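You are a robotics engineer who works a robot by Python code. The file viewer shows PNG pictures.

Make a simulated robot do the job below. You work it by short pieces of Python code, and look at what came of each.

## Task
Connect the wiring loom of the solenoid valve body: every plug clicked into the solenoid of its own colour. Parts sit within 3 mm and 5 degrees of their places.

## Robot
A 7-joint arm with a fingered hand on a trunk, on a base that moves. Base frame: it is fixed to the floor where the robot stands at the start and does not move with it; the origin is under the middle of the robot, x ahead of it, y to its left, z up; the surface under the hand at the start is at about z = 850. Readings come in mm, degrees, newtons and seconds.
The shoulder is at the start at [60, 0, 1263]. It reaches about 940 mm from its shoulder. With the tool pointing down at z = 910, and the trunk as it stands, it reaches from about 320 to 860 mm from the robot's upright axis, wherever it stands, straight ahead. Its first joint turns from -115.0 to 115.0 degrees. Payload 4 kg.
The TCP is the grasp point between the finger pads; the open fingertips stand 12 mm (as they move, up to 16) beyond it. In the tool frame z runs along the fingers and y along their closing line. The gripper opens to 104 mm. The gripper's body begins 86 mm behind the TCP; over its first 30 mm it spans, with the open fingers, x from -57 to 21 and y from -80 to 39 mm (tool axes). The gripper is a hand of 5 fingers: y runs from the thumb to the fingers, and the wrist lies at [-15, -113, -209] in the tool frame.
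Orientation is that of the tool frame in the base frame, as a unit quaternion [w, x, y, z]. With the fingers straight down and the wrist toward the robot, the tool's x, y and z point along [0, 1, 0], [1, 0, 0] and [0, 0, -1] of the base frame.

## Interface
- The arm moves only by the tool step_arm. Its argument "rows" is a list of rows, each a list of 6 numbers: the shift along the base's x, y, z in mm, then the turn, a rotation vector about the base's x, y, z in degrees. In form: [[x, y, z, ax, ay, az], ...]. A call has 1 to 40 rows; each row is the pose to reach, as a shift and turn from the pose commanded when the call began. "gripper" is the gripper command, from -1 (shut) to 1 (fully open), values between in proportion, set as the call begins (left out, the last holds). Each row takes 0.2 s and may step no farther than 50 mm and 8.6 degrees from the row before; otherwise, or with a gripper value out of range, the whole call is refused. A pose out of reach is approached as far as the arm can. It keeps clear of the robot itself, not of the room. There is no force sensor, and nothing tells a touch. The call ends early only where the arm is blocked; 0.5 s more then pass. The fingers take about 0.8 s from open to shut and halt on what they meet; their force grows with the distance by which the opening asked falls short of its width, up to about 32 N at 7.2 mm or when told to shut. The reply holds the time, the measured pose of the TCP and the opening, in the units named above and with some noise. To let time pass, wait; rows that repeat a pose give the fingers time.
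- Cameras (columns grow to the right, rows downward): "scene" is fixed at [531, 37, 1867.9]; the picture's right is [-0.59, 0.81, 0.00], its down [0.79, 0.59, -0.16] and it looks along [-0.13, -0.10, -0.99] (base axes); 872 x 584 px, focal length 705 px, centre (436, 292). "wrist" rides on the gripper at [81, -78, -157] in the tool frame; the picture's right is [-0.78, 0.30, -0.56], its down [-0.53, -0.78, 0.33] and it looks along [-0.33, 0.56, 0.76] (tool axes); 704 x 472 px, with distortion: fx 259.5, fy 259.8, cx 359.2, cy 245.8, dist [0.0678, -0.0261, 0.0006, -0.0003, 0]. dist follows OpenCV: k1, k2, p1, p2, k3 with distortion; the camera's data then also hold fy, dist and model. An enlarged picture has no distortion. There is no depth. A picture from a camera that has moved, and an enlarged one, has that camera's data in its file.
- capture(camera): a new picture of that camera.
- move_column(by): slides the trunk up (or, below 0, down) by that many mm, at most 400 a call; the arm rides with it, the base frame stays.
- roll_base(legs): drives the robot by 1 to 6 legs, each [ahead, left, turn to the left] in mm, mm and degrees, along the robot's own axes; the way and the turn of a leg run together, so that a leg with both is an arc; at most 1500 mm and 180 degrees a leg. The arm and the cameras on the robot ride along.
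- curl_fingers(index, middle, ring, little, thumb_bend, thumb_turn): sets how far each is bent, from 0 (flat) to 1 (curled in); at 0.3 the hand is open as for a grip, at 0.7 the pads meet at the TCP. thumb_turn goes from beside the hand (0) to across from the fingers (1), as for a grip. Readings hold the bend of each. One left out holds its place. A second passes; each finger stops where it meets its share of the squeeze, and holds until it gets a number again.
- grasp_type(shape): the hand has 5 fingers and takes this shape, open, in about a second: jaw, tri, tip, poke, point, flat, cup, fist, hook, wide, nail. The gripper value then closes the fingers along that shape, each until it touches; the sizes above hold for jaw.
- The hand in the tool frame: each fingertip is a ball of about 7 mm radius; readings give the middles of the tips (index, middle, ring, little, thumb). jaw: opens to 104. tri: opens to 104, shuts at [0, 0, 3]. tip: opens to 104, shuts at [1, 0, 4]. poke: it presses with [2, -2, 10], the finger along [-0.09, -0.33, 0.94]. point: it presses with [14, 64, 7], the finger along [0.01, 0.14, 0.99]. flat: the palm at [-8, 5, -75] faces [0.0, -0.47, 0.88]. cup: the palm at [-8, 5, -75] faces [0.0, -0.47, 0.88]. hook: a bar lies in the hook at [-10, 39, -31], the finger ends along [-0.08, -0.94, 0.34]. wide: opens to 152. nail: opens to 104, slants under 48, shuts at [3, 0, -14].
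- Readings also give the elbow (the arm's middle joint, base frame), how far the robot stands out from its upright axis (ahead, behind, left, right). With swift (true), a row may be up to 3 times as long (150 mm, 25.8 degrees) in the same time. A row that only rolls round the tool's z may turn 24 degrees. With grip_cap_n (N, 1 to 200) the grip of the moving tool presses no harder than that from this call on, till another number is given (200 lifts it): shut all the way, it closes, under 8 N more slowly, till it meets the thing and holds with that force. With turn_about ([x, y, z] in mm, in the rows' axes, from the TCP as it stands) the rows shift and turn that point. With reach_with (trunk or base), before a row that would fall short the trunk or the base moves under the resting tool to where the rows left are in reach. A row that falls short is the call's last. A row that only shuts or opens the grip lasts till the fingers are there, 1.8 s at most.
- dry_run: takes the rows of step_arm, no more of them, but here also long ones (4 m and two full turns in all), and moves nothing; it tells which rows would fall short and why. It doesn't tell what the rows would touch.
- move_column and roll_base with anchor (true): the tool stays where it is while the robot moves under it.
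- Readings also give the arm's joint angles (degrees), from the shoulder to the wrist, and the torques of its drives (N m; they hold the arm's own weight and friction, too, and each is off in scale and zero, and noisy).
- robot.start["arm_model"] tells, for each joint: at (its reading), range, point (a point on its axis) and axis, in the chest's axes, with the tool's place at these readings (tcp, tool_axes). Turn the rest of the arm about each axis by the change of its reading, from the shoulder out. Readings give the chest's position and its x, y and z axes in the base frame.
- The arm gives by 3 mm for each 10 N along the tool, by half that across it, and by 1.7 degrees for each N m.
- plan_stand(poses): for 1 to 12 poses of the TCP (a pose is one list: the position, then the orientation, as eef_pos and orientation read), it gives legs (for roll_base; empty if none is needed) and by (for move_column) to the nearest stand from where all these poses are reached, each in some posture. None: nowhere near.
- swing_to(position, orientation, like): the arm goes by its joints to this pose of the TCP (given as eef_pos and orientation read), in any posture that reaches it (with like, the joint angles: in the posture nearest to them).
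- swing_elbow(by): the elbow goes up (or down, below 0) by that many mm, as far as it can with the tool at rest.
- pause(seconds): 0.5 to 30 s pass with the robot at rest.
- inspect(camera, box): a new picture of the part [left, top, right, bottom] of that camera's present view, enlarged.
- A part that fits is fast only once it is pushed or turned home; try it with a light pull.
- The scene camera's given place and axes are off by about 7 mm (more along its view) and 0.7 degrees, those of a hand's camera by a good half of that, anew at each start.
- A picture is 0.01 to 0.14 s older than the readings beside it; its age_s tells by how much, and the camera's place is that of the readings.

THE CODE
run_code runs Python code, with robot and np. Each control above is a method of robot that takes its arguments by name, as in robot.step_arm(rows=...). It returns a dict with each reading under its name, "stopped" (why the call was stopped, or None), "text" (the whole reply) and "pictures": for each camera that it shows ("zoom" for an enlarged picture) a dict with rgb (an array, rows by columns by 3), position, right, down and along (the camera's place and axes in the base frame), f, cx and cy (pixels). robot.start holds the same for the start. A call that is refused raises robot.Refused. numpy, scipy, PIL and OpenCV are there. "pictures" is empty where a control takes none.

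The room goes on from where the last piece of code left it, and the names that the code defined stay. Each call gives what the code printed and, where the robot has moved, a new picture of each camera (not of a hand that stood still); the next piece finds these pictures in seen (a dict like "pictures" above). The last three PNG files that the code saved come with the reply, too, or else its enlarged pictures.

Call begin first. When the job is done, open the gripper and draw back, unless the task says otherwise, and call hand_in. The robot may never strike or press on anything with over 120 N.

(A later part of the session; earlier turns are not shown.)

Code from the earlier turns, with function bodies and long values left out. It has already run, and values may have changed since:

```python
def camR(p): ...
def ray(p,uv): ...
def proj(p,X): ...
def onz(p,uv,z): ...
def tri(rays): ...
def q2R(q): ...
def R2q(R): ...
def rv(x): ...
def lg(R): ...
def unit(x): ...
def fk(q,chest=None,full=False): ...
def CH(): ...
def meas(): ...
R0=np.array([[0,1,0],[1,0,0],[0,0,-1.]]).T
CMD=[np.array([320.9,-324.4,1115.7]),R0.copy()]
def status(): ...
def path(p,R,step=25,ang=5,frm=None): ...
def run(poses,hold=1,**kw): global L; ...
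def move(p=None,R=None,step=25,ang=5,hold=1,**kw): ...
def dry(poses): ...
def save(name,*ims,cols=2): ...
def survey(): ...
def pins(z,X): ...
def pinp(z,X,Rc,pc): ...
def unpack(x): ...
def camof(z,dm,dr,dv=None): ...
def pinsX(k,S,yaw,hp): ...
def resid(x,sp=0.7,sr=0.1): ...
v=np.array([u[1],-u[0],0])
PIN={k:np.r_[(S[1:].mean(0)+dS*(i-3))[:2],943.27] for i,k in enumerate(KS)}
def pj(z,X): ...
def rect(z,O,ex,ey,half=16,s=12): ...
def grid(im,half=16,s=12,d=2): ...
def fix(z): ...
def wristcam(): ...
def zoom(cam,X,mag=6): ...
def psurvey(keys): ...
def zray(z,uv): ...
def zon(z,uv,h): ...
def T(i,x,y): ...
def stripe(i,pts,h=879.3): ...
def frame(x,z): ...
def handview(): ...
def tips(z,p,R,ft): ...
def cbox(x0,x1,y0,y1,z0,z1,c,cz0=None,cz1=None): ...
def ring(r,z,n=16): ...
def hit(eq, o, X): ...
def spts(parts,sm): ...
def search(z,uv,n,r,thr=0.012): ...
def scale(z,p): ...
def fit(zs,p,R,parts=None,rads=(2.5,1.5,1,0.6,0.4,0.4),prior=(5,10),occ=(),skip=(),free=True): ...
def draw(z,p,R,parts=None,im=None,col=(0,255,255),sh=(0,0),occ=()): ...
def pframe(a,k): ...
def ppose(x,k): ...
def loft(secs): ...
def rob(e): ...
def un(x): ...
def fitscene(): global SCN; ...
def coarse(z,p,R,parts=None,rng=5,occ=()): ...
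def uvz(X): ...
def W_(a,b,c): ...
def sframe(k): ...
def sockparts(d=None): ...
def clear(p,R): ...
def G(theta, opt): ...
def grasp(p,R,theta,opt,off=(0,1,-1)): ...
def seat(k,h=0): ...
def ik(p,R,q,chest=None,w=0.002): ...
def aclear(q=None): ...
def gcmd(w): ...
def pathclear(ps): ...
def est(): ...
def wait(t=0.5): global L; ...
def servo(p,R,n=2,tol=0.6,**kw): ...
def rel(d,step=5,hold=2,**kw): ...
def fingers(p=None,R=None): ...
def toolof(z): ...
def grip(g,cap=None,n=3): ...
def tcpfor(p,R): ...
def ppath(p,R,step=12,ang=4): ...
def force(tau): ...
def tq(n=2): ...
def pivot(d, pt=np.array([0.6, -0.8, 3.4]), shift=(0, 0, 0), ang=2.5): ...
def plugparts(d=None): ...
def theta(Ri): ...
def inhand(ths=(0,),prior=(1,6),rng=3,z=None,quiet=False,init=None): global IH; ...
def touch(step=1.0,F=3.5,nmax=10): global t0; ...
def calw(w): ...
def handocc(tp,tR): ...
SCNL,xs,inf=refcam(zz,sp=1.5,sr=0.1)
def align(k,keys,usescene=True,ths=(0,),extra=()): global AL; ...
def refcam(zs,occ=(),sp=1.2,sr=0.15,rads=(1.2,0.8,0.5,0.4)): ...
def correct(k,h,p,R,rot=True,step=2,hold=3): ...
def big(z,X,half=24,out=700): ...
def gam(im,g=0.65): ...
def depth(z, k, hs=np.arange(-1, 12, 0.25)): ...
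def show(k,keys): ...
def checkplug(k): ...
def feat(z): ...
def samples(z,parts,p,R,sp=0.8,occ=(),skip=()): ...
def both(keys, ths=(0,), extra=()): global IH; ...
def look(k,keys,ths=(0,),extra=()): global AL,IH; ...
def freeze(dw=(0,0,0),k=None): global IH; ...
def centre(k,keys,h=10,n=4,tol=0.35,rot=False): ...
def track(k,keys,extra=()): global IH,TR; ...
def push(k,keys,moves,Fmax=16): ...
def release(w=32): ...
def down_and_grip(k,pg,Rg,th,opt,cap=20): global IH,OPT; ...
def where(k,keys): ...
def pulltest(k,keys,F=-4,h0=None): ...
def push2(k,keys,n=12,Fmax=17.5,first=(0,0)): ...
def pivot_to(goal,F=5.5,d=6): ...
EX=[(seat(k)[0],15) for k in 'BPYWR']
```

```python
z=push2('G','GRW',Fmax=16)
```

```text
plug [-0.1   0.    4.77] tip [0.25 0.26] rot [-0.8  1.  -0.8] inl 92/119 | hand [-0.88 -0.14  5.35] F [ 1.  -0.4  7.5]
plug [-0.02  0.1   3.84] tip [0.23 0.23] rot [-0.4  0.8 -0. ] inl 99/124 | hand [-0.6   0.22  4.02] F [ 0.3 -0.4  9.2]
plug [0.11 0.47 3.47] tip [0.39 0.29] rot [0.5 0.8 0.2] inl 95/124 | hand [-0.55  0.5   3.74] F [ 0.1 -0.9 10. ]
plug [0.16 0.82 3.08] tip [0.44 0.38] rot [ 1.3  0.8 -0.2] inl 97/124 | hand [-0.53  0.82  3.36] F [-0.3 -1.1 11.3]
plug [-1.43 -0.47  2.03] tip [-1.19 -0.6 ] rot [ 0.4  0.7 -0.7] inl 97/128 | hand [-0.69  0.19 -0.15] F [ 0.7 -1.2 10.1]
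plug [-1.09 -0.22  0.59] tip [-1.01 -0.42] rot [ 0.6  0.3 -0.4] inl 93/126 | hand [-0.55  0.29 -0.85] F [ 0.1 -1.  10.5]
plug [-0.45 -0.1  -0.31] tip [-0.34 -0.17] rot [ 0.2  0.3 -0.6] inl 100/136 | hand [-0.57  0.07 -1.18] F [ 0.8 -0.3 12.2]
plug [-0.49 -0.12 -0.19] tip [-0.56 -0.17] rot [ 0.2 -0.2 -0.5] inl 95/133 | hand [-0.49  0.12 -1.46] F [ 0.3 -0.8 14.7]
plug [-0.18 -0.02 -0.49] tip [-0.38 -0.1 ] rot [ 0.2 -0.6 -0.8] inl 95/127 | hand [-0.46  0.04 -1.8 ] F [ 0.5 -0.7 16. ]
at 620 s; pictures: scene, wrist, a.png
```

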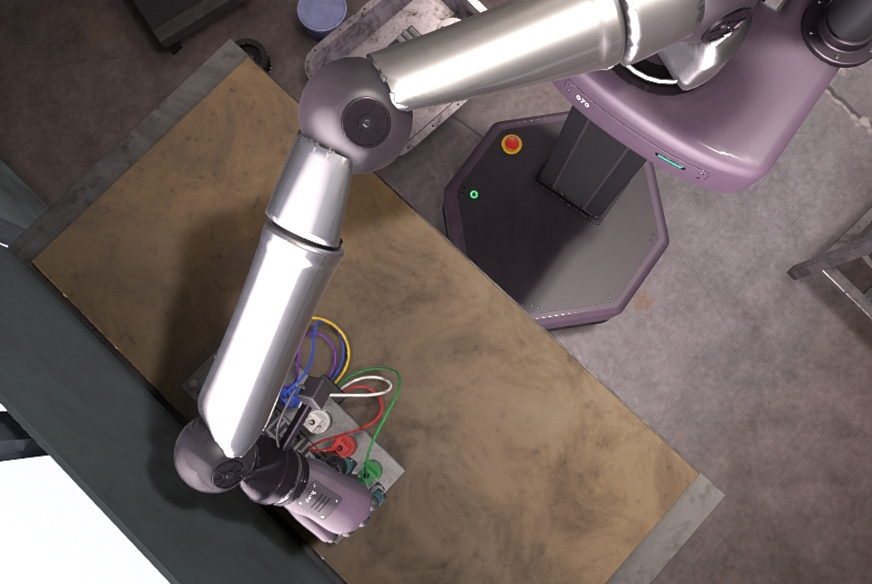

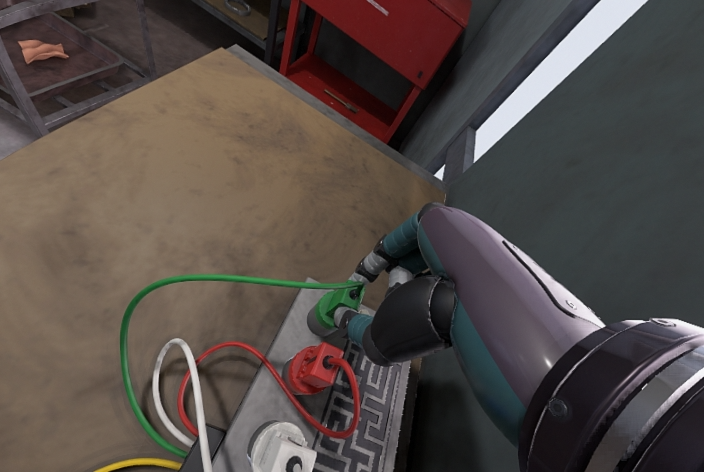

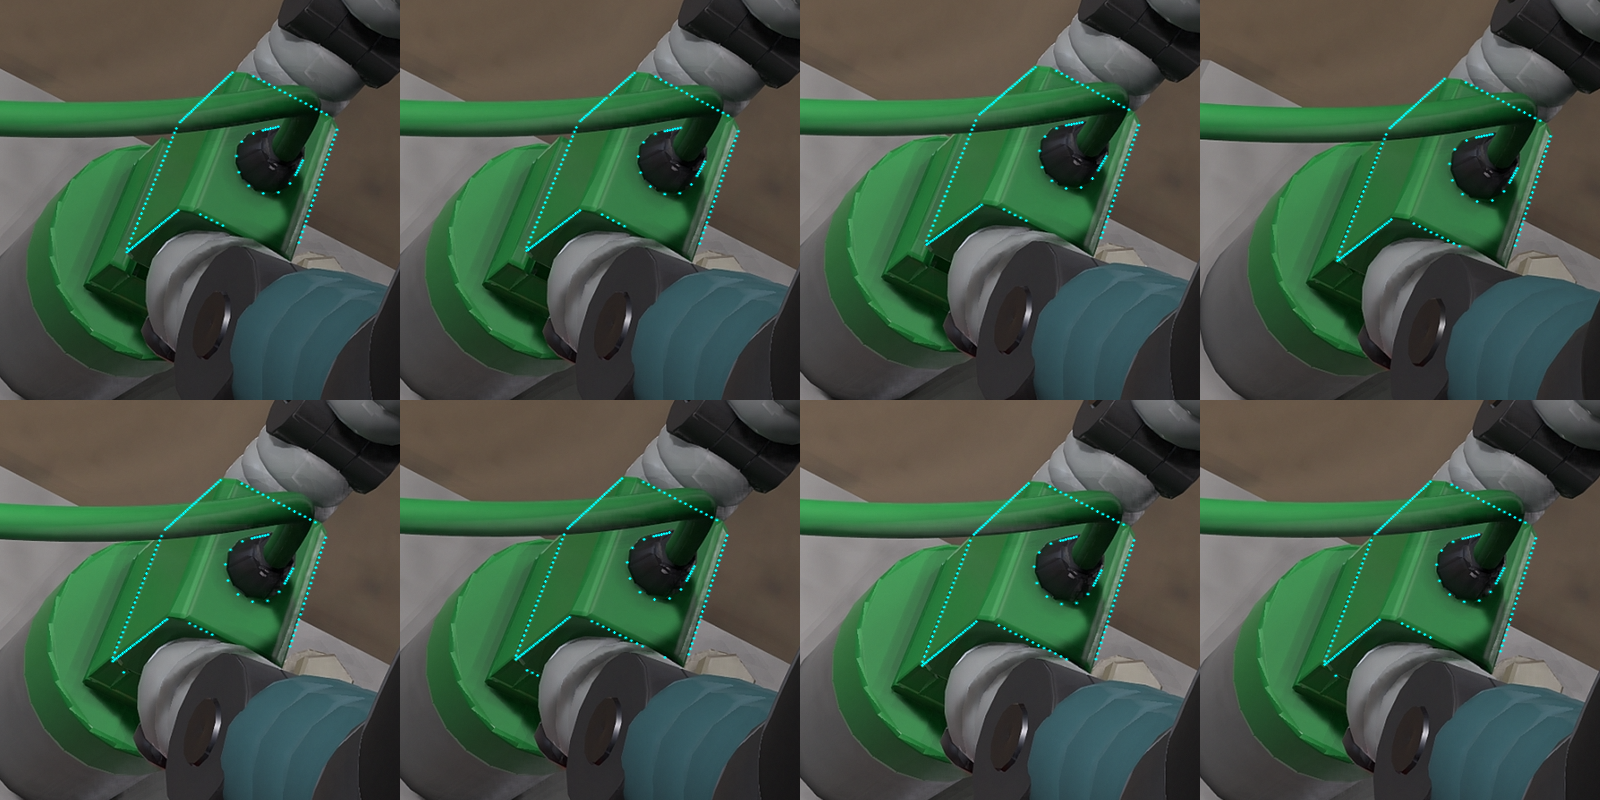

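```python
pulltest('G','GRW')
status()
```

```text
plug [ 0.01  0.07 -0.86] tip [-0.3  -0.07] rot [ 0.4 -0.9 -0.8] inl 101/125 | hand [-0.25 -0.01 -1.13] F [ 0.4 -0.9  7.2]
plug [-0.1   0.06 -0.78] tip [-0.3  -0.07] rot [ 0.4 -0.6 -1.3] inl 94/122 | hand [-0.64 -0.58 -0.27] F [ 2.7  0.8 -1.2]
plug [-0.1   0.27 -1.36] tip [-0.97 -0.05] rot [ 1.  -2.6 -1.4] inl 88/118 | hand [-0.65 -0.47  0.1 ] F [ 2.3  0.3 -4. ]
t 626.0 pos [650.9  16.  967.4] err [ 0.82  0.18 -1.9 ] [ 0.19 -0.15  0.18] grip 12.5 q [29.5, 85.5, 56.5, 46.3, -19.2, 72.6, -84.4] stop None
at 626 s; pictures: scene, wrist, a.png
```

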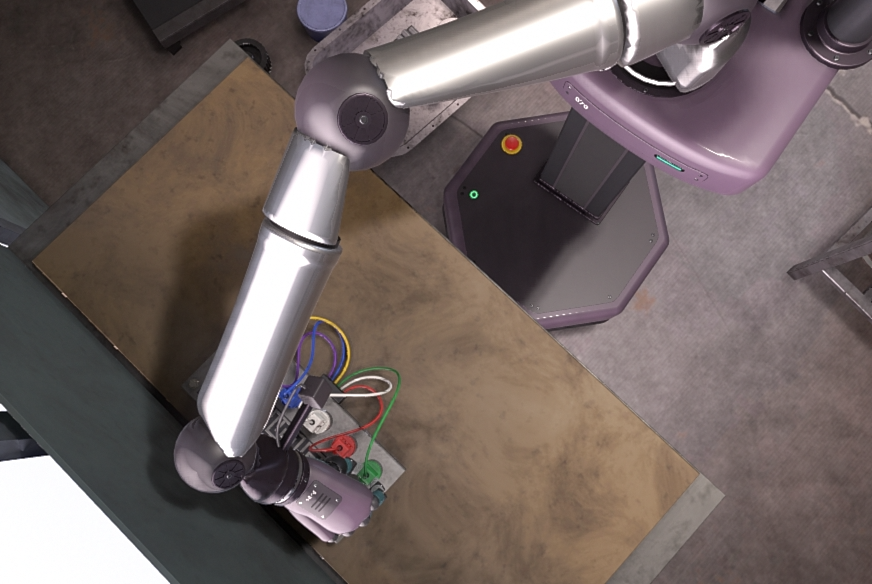

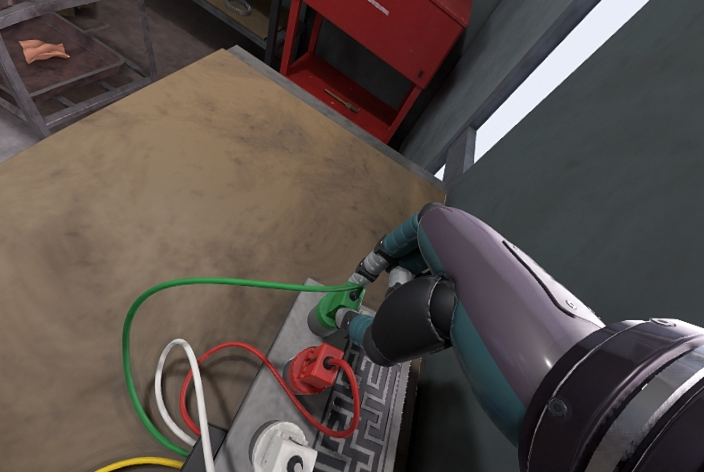

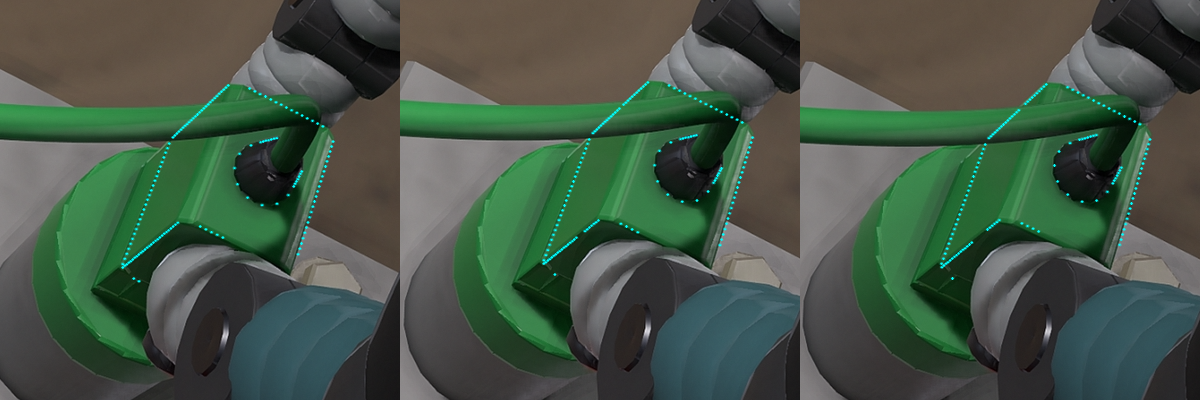

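```python
release(27)
status()
z=zoom('wrist',seat('G')[0],mag=4)
s=zoom('scene',seat('G')[0]);s['Rc'],s['pc']=SCNL
save('a',z['rgb'] if 'rgb' in z else draw(z,*seat('G')),draw(s,*seat('G')))
```

```text
grip 30.0 [0.0, 20.4, 4.4] [-0.1, -21.2, 2.3] [0.59, 0.93, 0.95, 0.96, 0.58, 1.0]
t 628.6 pos [650.9  15.6 967. ] err [ 0.82 -0.22 -0.5 ] [ 0.19 -0.15  0.18] grip 30.0 q [29.3, 85.7, 56.4, 45.9, -19.2, 72.8, -84.6] stop None
at 629 s; pictures: scene, wrist, a.png
```

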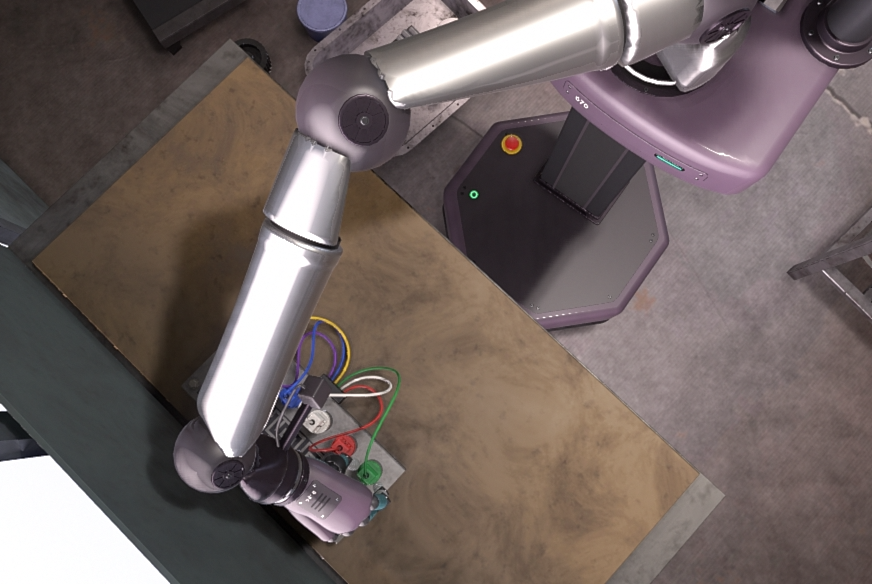

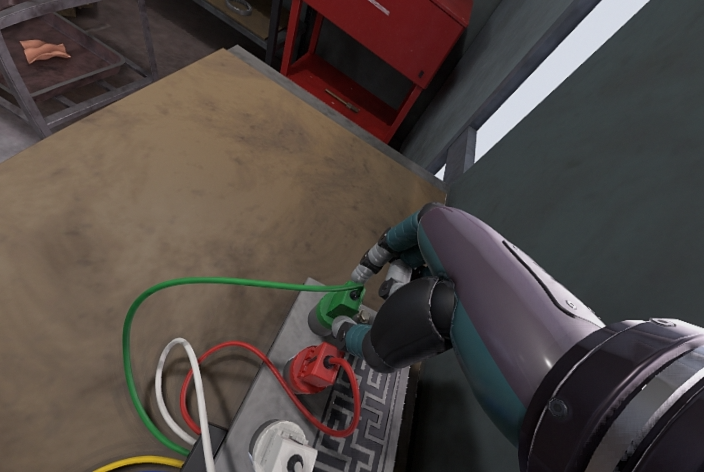

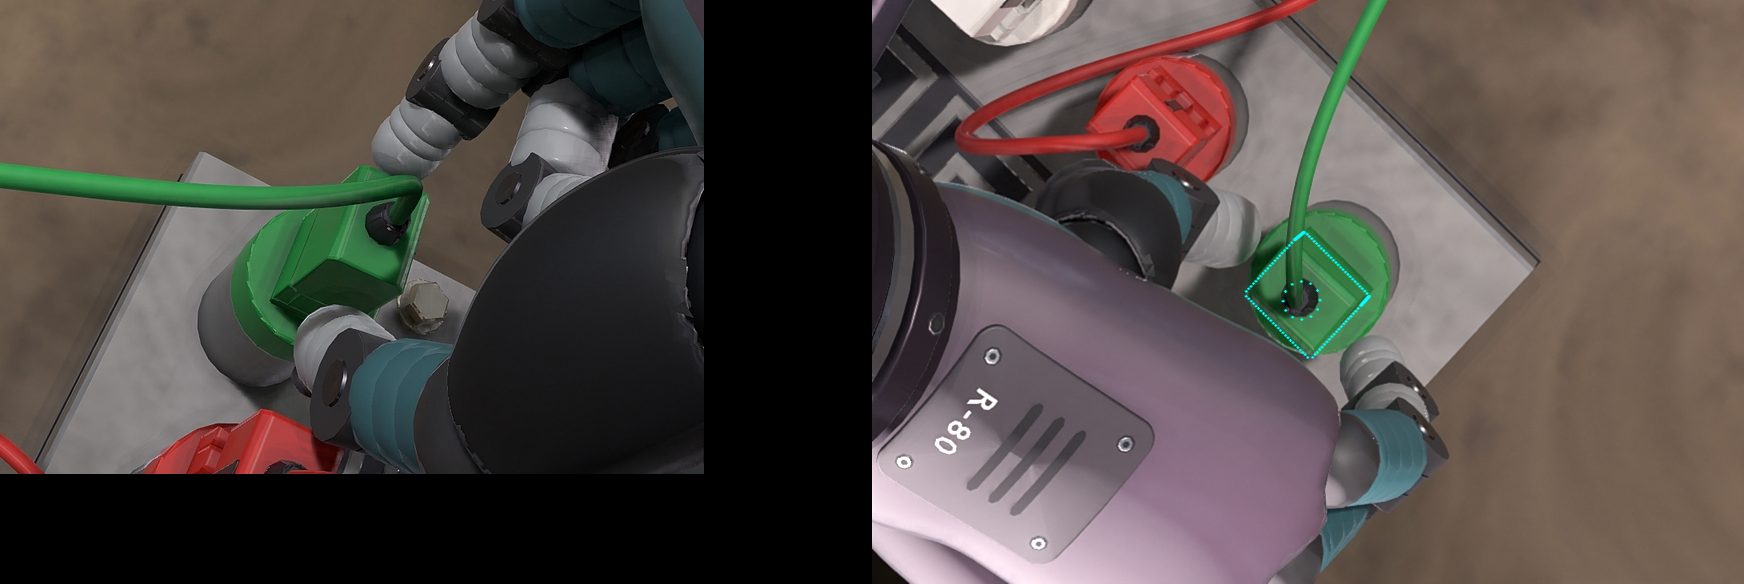

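```python
rel([0,0,25],step=6,hold=0); rel([0,0,85],step=15)
status()
rel(-60*v)
status()
```

```text
t 631.7 pos [ 650.5   14.3 1076.5] err [ 0.42 -1.52 -1.  ] [ 0.19 -0.03  0.07] grip 30.0 q [30.6, 75.2, 58.4, 48.5, -15.7, 78.7, -79.2] stop None
t 634.8 pos [ 591.7   23.8 1078. ] err [1.1  0.06 0.5 ] [ 0.19 -0.03  0.07] grip 30.0 q [39.8, 70.1, 61.0, 68.5, -16.4, 69.3, -76.4] stop None
at 635 s; pictures: scene, wrist
```

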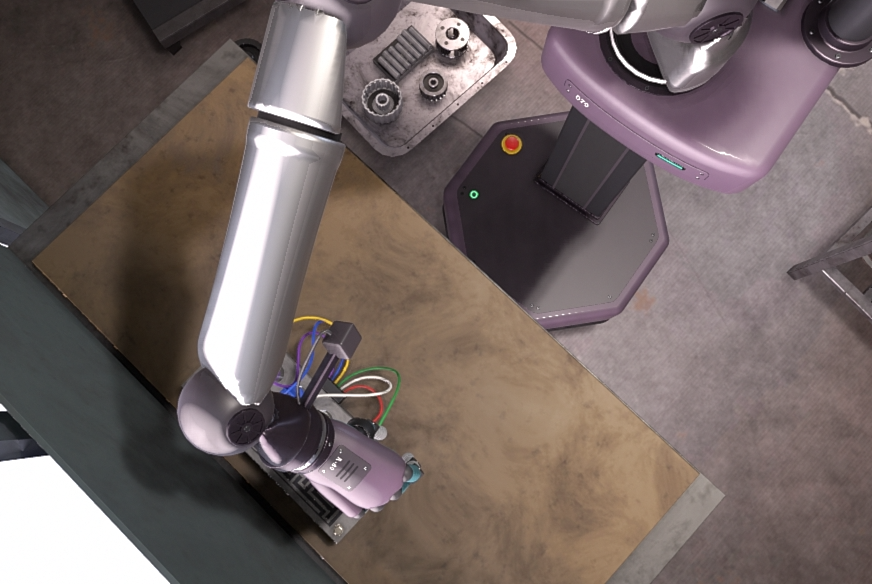

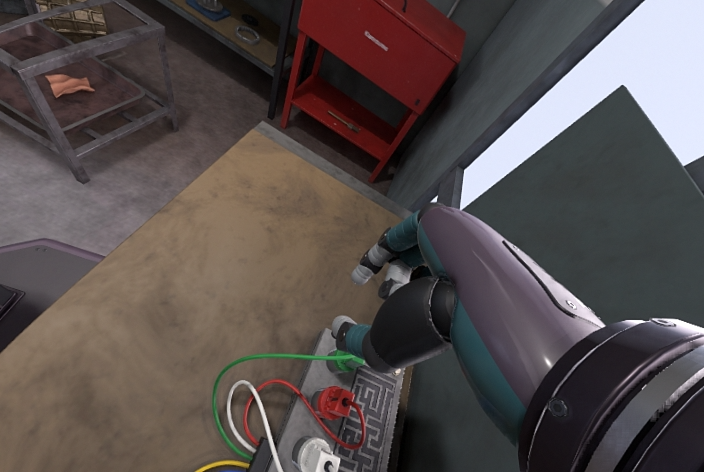

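```python
print(uvz(CMD[0]) if not isinstance(CMD,dict) else CMD)
print({k:uvz(PIN[k]).round(1) for k in 'YPBWRG'})
print(R0, CMD)
```

```text
[ 119.33  -57.48 1077.5 ]
{'Y': array([-117.1,   -0. ,  943.3]), 'P': array([-70.2,  -0. , 943.3]), 'B': array([-23.4,  -0. , 943.3]), 'W': array([ 23.4,  -0. , 943.3]), 'R': array([ 70.2,  -0. , 943.3]), 'G': array([117.1,  -0. , 943.3])}
[[ 0.  1.  0.]
 [ 1.  0.  0.]
 [ 0.  0. -1.]] [array([ 590.6 ,   23.74, 1077.5 ]), array([[-0.98,  0.11, -0.18],
       [ 0.1 ,  0.99,  0.06],
       [ 0.19,  0.04, -0.98]])]
at 635 s; pictures: none, as the robot has not moved
```

```python
ps=path(W_(60,-140,1085),CMD[1],step=25)
ps+=path(W_(-60,-220,1085),R0,step=20,ang=4,frm=ps[-1])
print(len(ps),pathclear(ps));print(dry(ps)[:600])
```

```text
27 {'panel': (140, 18), 'table': (218, 2), 'body': 176, 'sock': (131, 1)}
every row is in reach
fingertips at the last pose, as now bent (base frame): [[426.0, -133.0, 1081.0], [402.0, -142.0, 1132.0], [399.0, -158.0, 1141.0], [398.0, -170.0, 1146.0], [384.0, -133.0, 1082.0]]
at 635 s; pictures: scene, wrist
```

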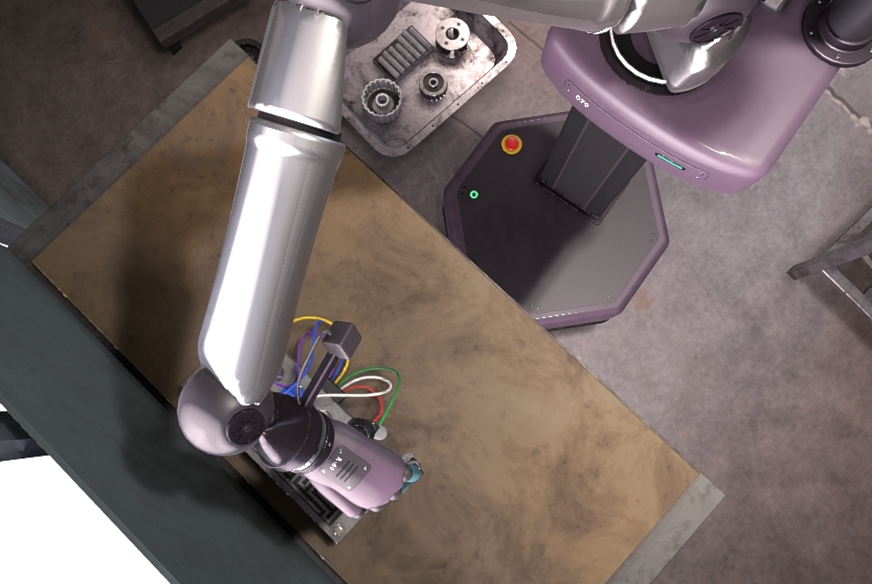

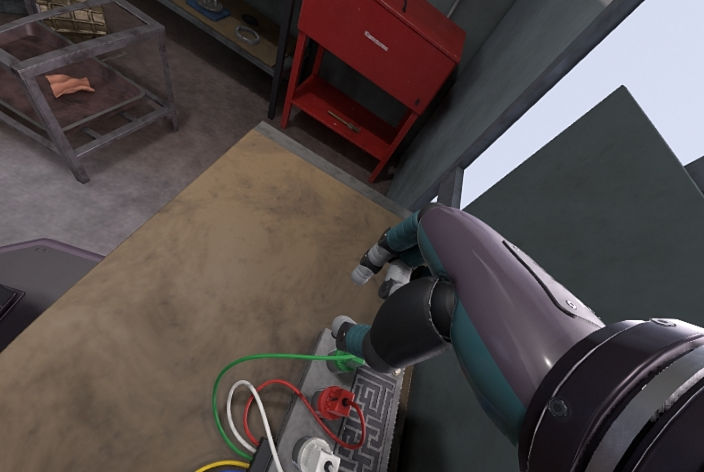

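```python
run(ps,2);status()
s=zoom('scene',W_(0,-20,960),mag=3.2)
w=zoom('wrist',W_(0,0,955),mag=2.2)
save('a',s['rgb'],w['rgb'])
```

```text
t 640.7 pos [ 404.  -131.7 1085.2] err [-1.82  0.85  0.2 ] [ 0.08 -0.08  0.08] grip 30.0 q [82.1, 25.9, 55.0, 133.7, 4.6, -0.8, -40.6] stop None
at 641 s; pictures: scene, wrist, a.png
```

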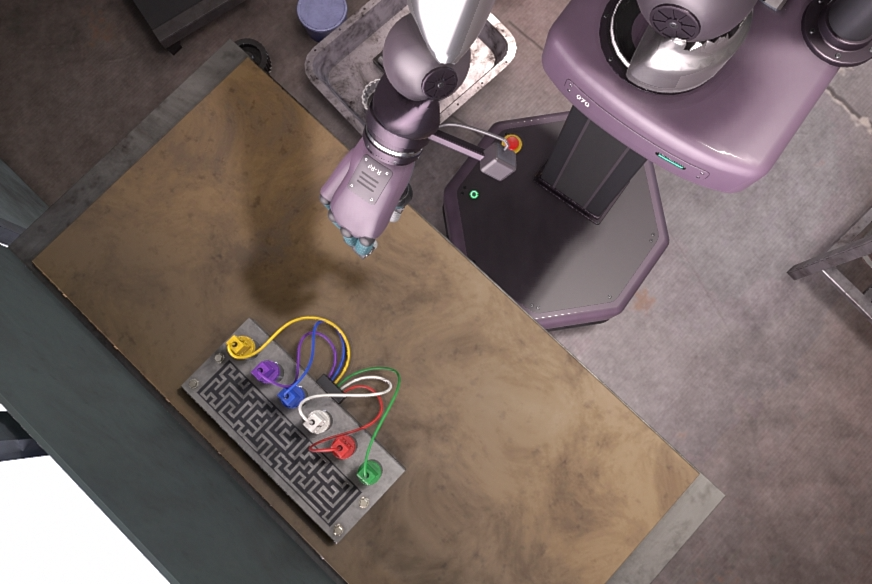

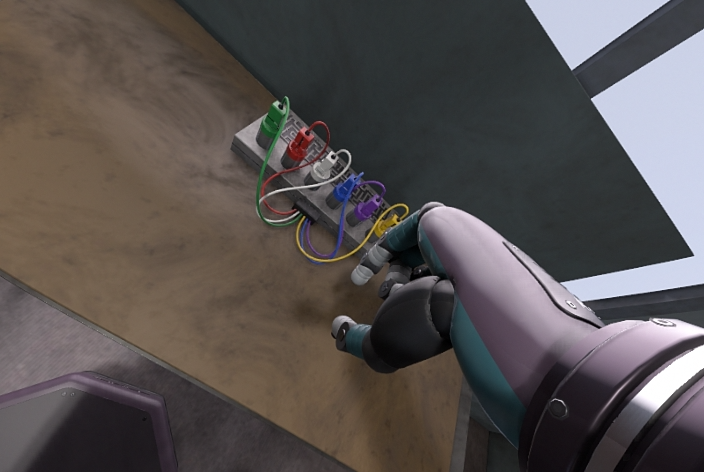

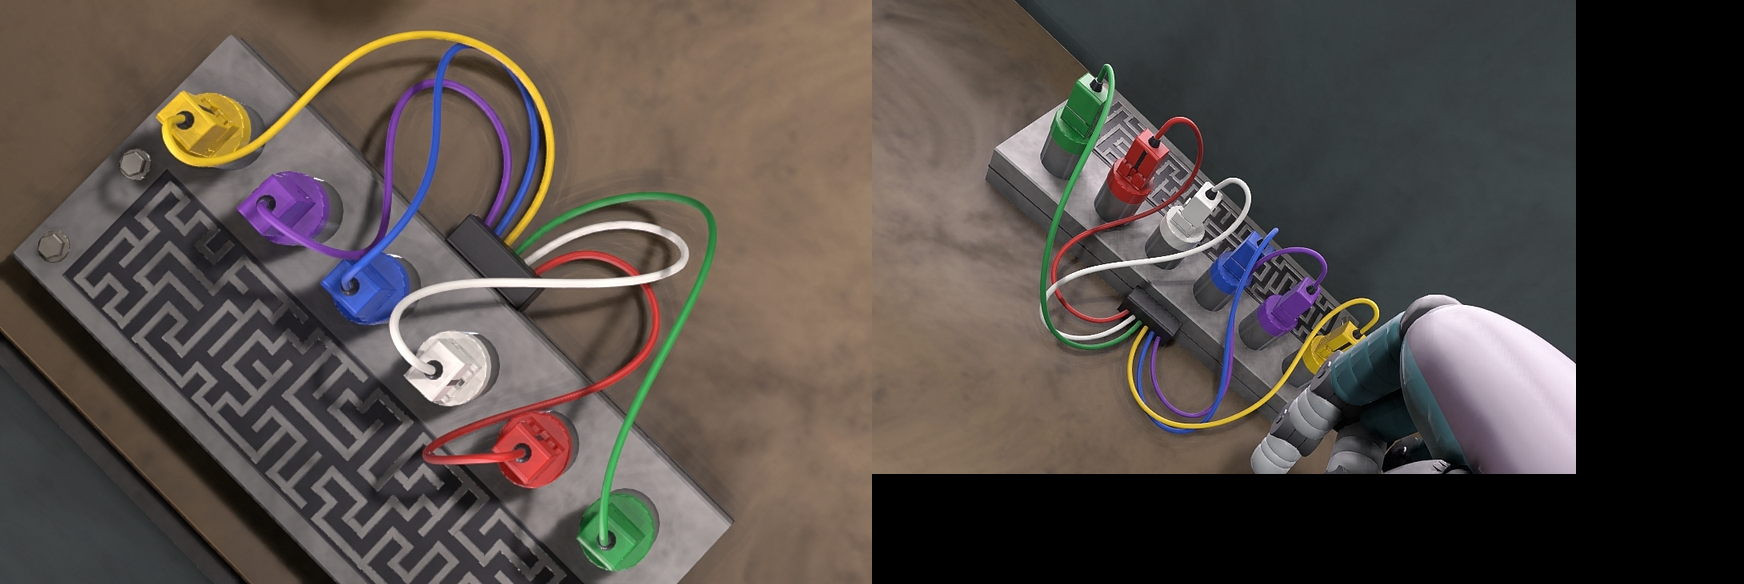

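```python
ps=path(W_(-110,-200,1085),R0,step=20)
print(dry(ps)[:100]);run(ps,3);status()
zw={}
for k in 'YPBWRG':
    y=zoom('wrist',PIN[k]+[0,0,10],mag=6);y['k']=k;zw[k]=y
occ=[(seat(k)[0],14.5) for k in 'YPBWRG']
(Rc,pc),x,inf=refcam(list(zw.values()),occ);print('cam',x,inf)
ims=[];ims2=[]
for k in 'GRWBPY':
    p0,Rs=seat(k)
    s=zoom('scene',p0);s['Rc'],s['pc']=SCNL
    w=zw[k]
    p2,R2,i2=fit([s],p0,Rs,rads=(1.5,1,0.8,0.6,0.4),prior=((2,2,0.05),3))
    p1,R1,i1=fit([w],p0,Rs,rads=(1.5,1,0.8,0.6,0.4),prior=((0.7,0.7,3),3))
    print(k,'scene',((Rs.T@(p2-p0))*[1,1,-1]).round(1),lg(Rs.T@R2).round(1),i2['inl'],i2['tot'],'| wrist',((Rs.T@(p1-p0))*[1,1,-1]).round(1),lg(Rs.T@R1).round(1),i1['inl'],i1['tot'])
    ims.append(big(w,p0+[0,0,-8],30,out=560)['rgb']);ims2.append(draw(big(s,p0,22,out=560),p0,Rs))
save('a',*ims,cols=3);save('b',*ims2,cols=3)
```

```text
every row is in reach
fingertips at the last pose, as now bent (base frame): [[439.0, -185.0, 1081.0
t 642.7 pos [ 417.5 -184.5 1084.3] err [-1.54  0.25 -0.7 ] [0.16 0.   0.08] grip 30.0 q [84.6, 31.3, 52.5, 126.2, 0.8, 4.5, -43.8] stop None
cam [ 0.26  1.71 -1.09 -0.08  0.07  0.07] 345/448
G scene [-0.4 -0.   0. ] [-0.2  1.3 -2.2] 57 128 | wrist [ 0.6  1.9 -1.7] [ 1.3 -0.1 -2.7] 122 167
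R scene [ 0.1  0.6 -0. ] [2.3 1.9 1.1] 88 132 | wrist [-1.  -2.3 -2.6] [1.  0.5 0.3] 168 221
W scene [-0.1 -0.3  0. ] [-2.2  0.3 -2.4] 105 211 | wrist [ 0.4 -0.4  0.4] [-1.  -0.4 -1.4] 99 153
B scene [-0.3  0.1  0. ] [-0.5 -0.6 -0.9] 86 141 | wrist [ 0.2  0.7 -1.1] [ 4.  -0.4 -1.2] 77 138
P scene [0.4 0.3 0. ] [-0.5 -0.2  1.5] 98 162 | wrist [-0.8 -0.   1.2] [ 0.  -0.4  1.1] 81 153
Y scene [0.4 0.2 0. ] [2.7 1.6 1.3] 82 139 | wrist [-0.4  1.7  1.7] [3.  1.6 0.7] 106 222
at 643 s; pictures: scene, wrist, a.png, b.png
```

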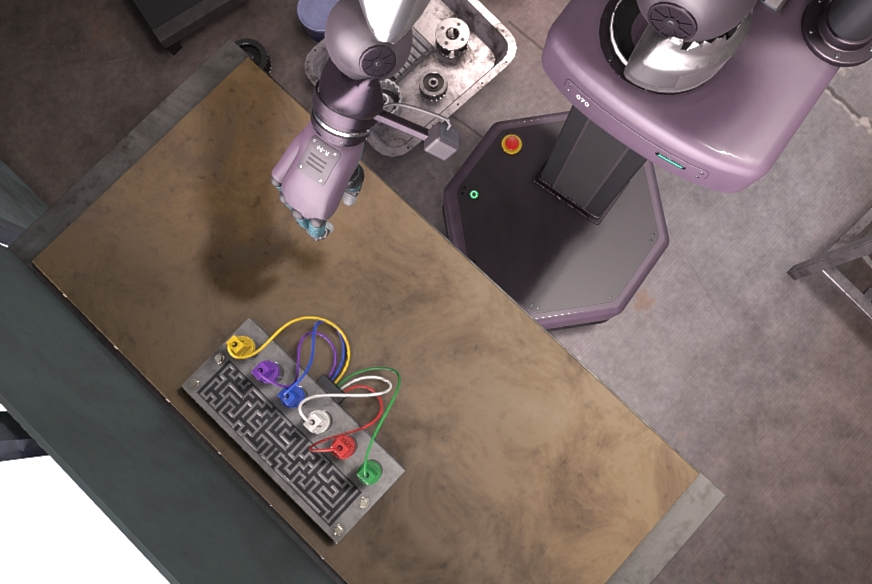

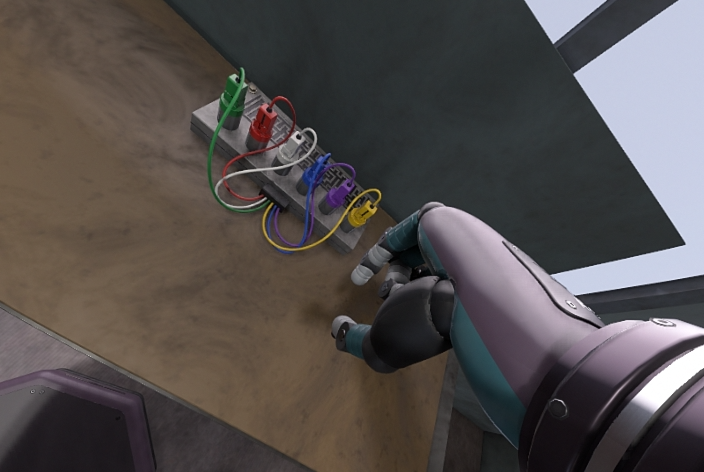

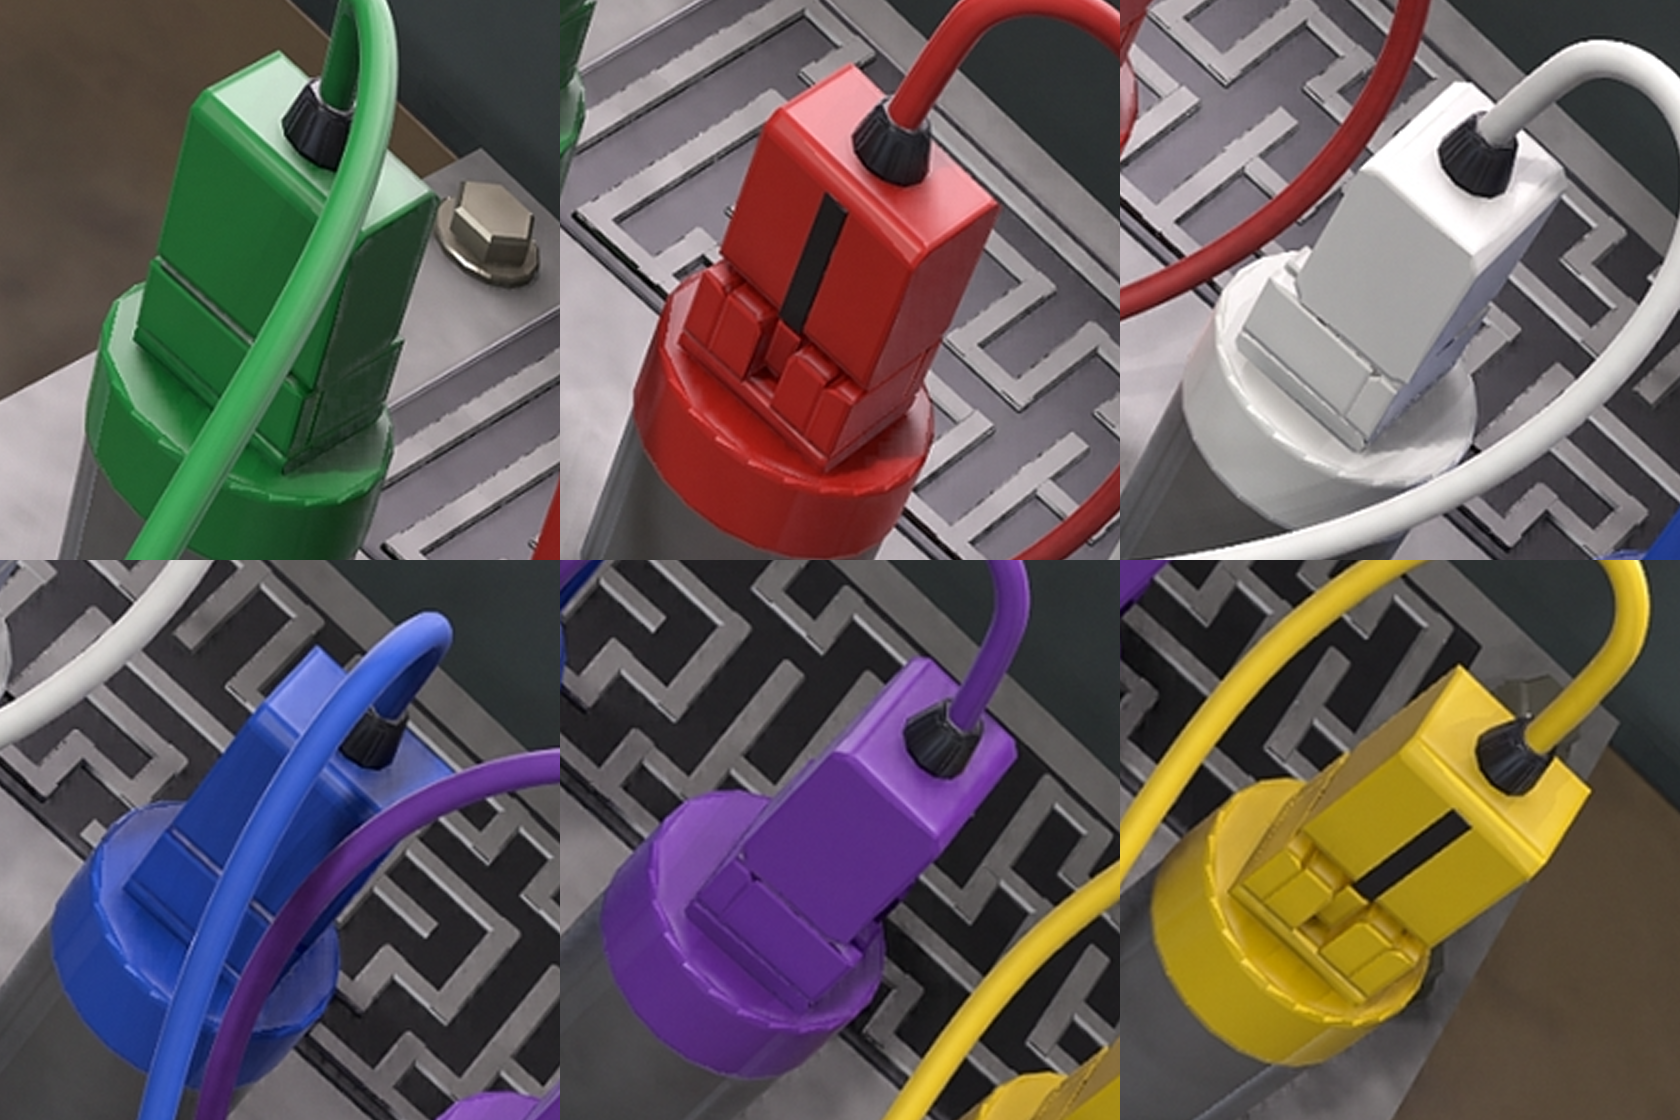

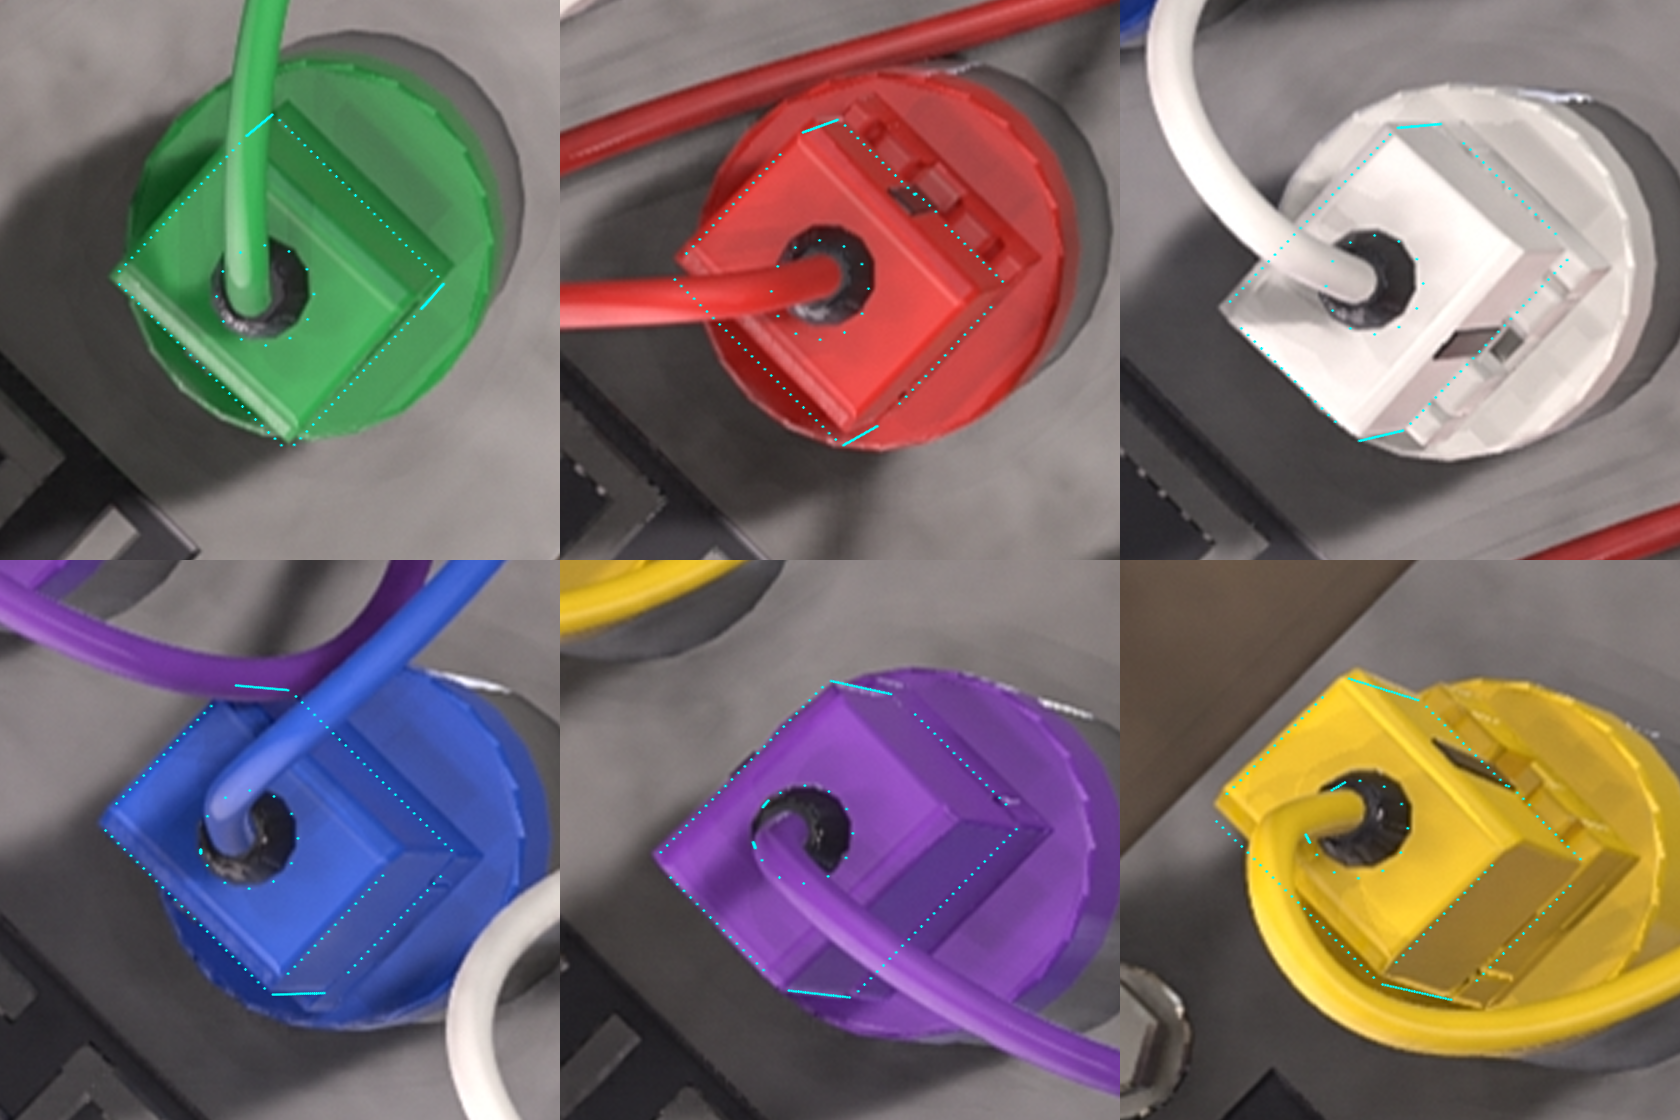

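```python
ZV=[zw]
Rv=rv([0,0,35])@R0
ps=path(W_(-250,-150,1085),Rv,step=20,ang=4)
ps+=path(W_(-250,-110,950),Rv,step=15,frm=ps[-1])
print(pathclear(ps));print(dry(ps)[:400])
```

```text
{'panel': (199, 15), 'table': (88, 2), 'body': 109, 'sock': (119, 3)}
every row is in reach
fingertips at the last pose, as now bent (base frame): [[506.0, -324.0, 946.0], [492.0, -345.0, 997.0], [498.0, -360.0, 1006.0], [504.0, -371.0, 1011.0], [472.0, -348.0, 947.0]]
at 643 s; pictures: scene, wrist
```

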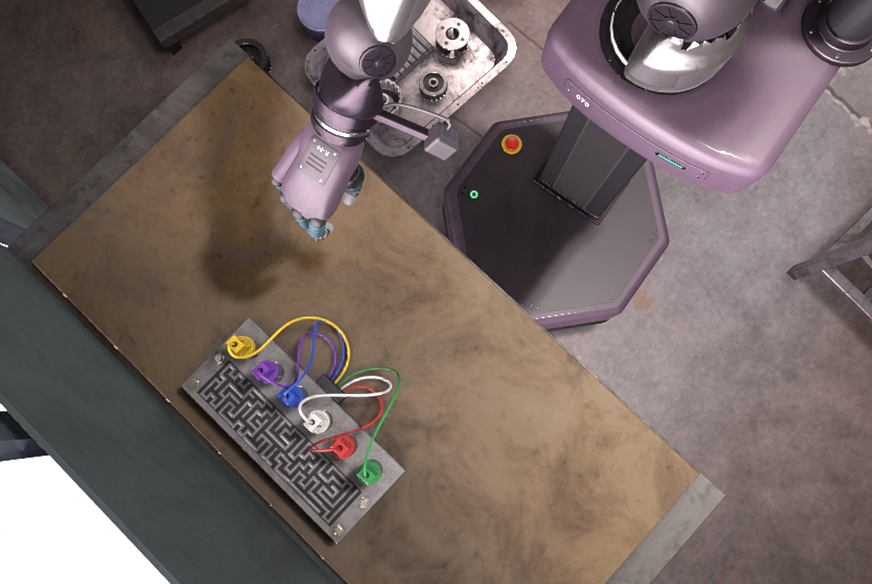

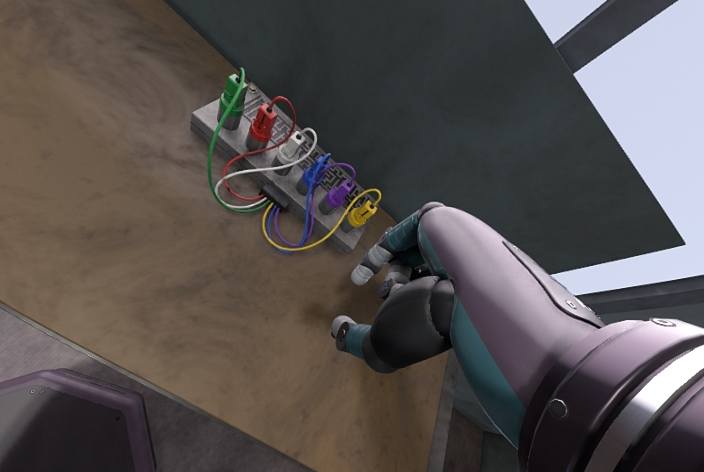

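```python
run(ps,3);status();print(aclear())
def grab():
    zw={}
    for k in 'YPBWRG':
        y=zoom('wrist',PIN[k]+[0,0,10],mag=6);y['k']=k;zw[k]=y
    (Rc,pc),x,inf=refcam(list(zw.values()),occ);print('cam',x,inf)
    return zw
zw=grab();ZV.append(zw)
save('a',*[big(zw[k],seat(k)[0]+[0,0,-8],28,out=560)['rgb'] for k in 'GRWBPY'],cols=3)
```

```text
t 647.2 pos [ 488.6 -335.3  949.8] err [-1.16  0.11 -0.2 ] [-0.   -0.    0.13] grip 30.0 q [79.8, 75.4, 51.0, 77.5, -18.4, 41.1, -81.1] stop None
forearm panel 289 table 252
cam [-1.71  1.54 -0.25  0.03  0.06  0.12] 345/439
at 647 s; pictures: scene, wrist, a.png
```

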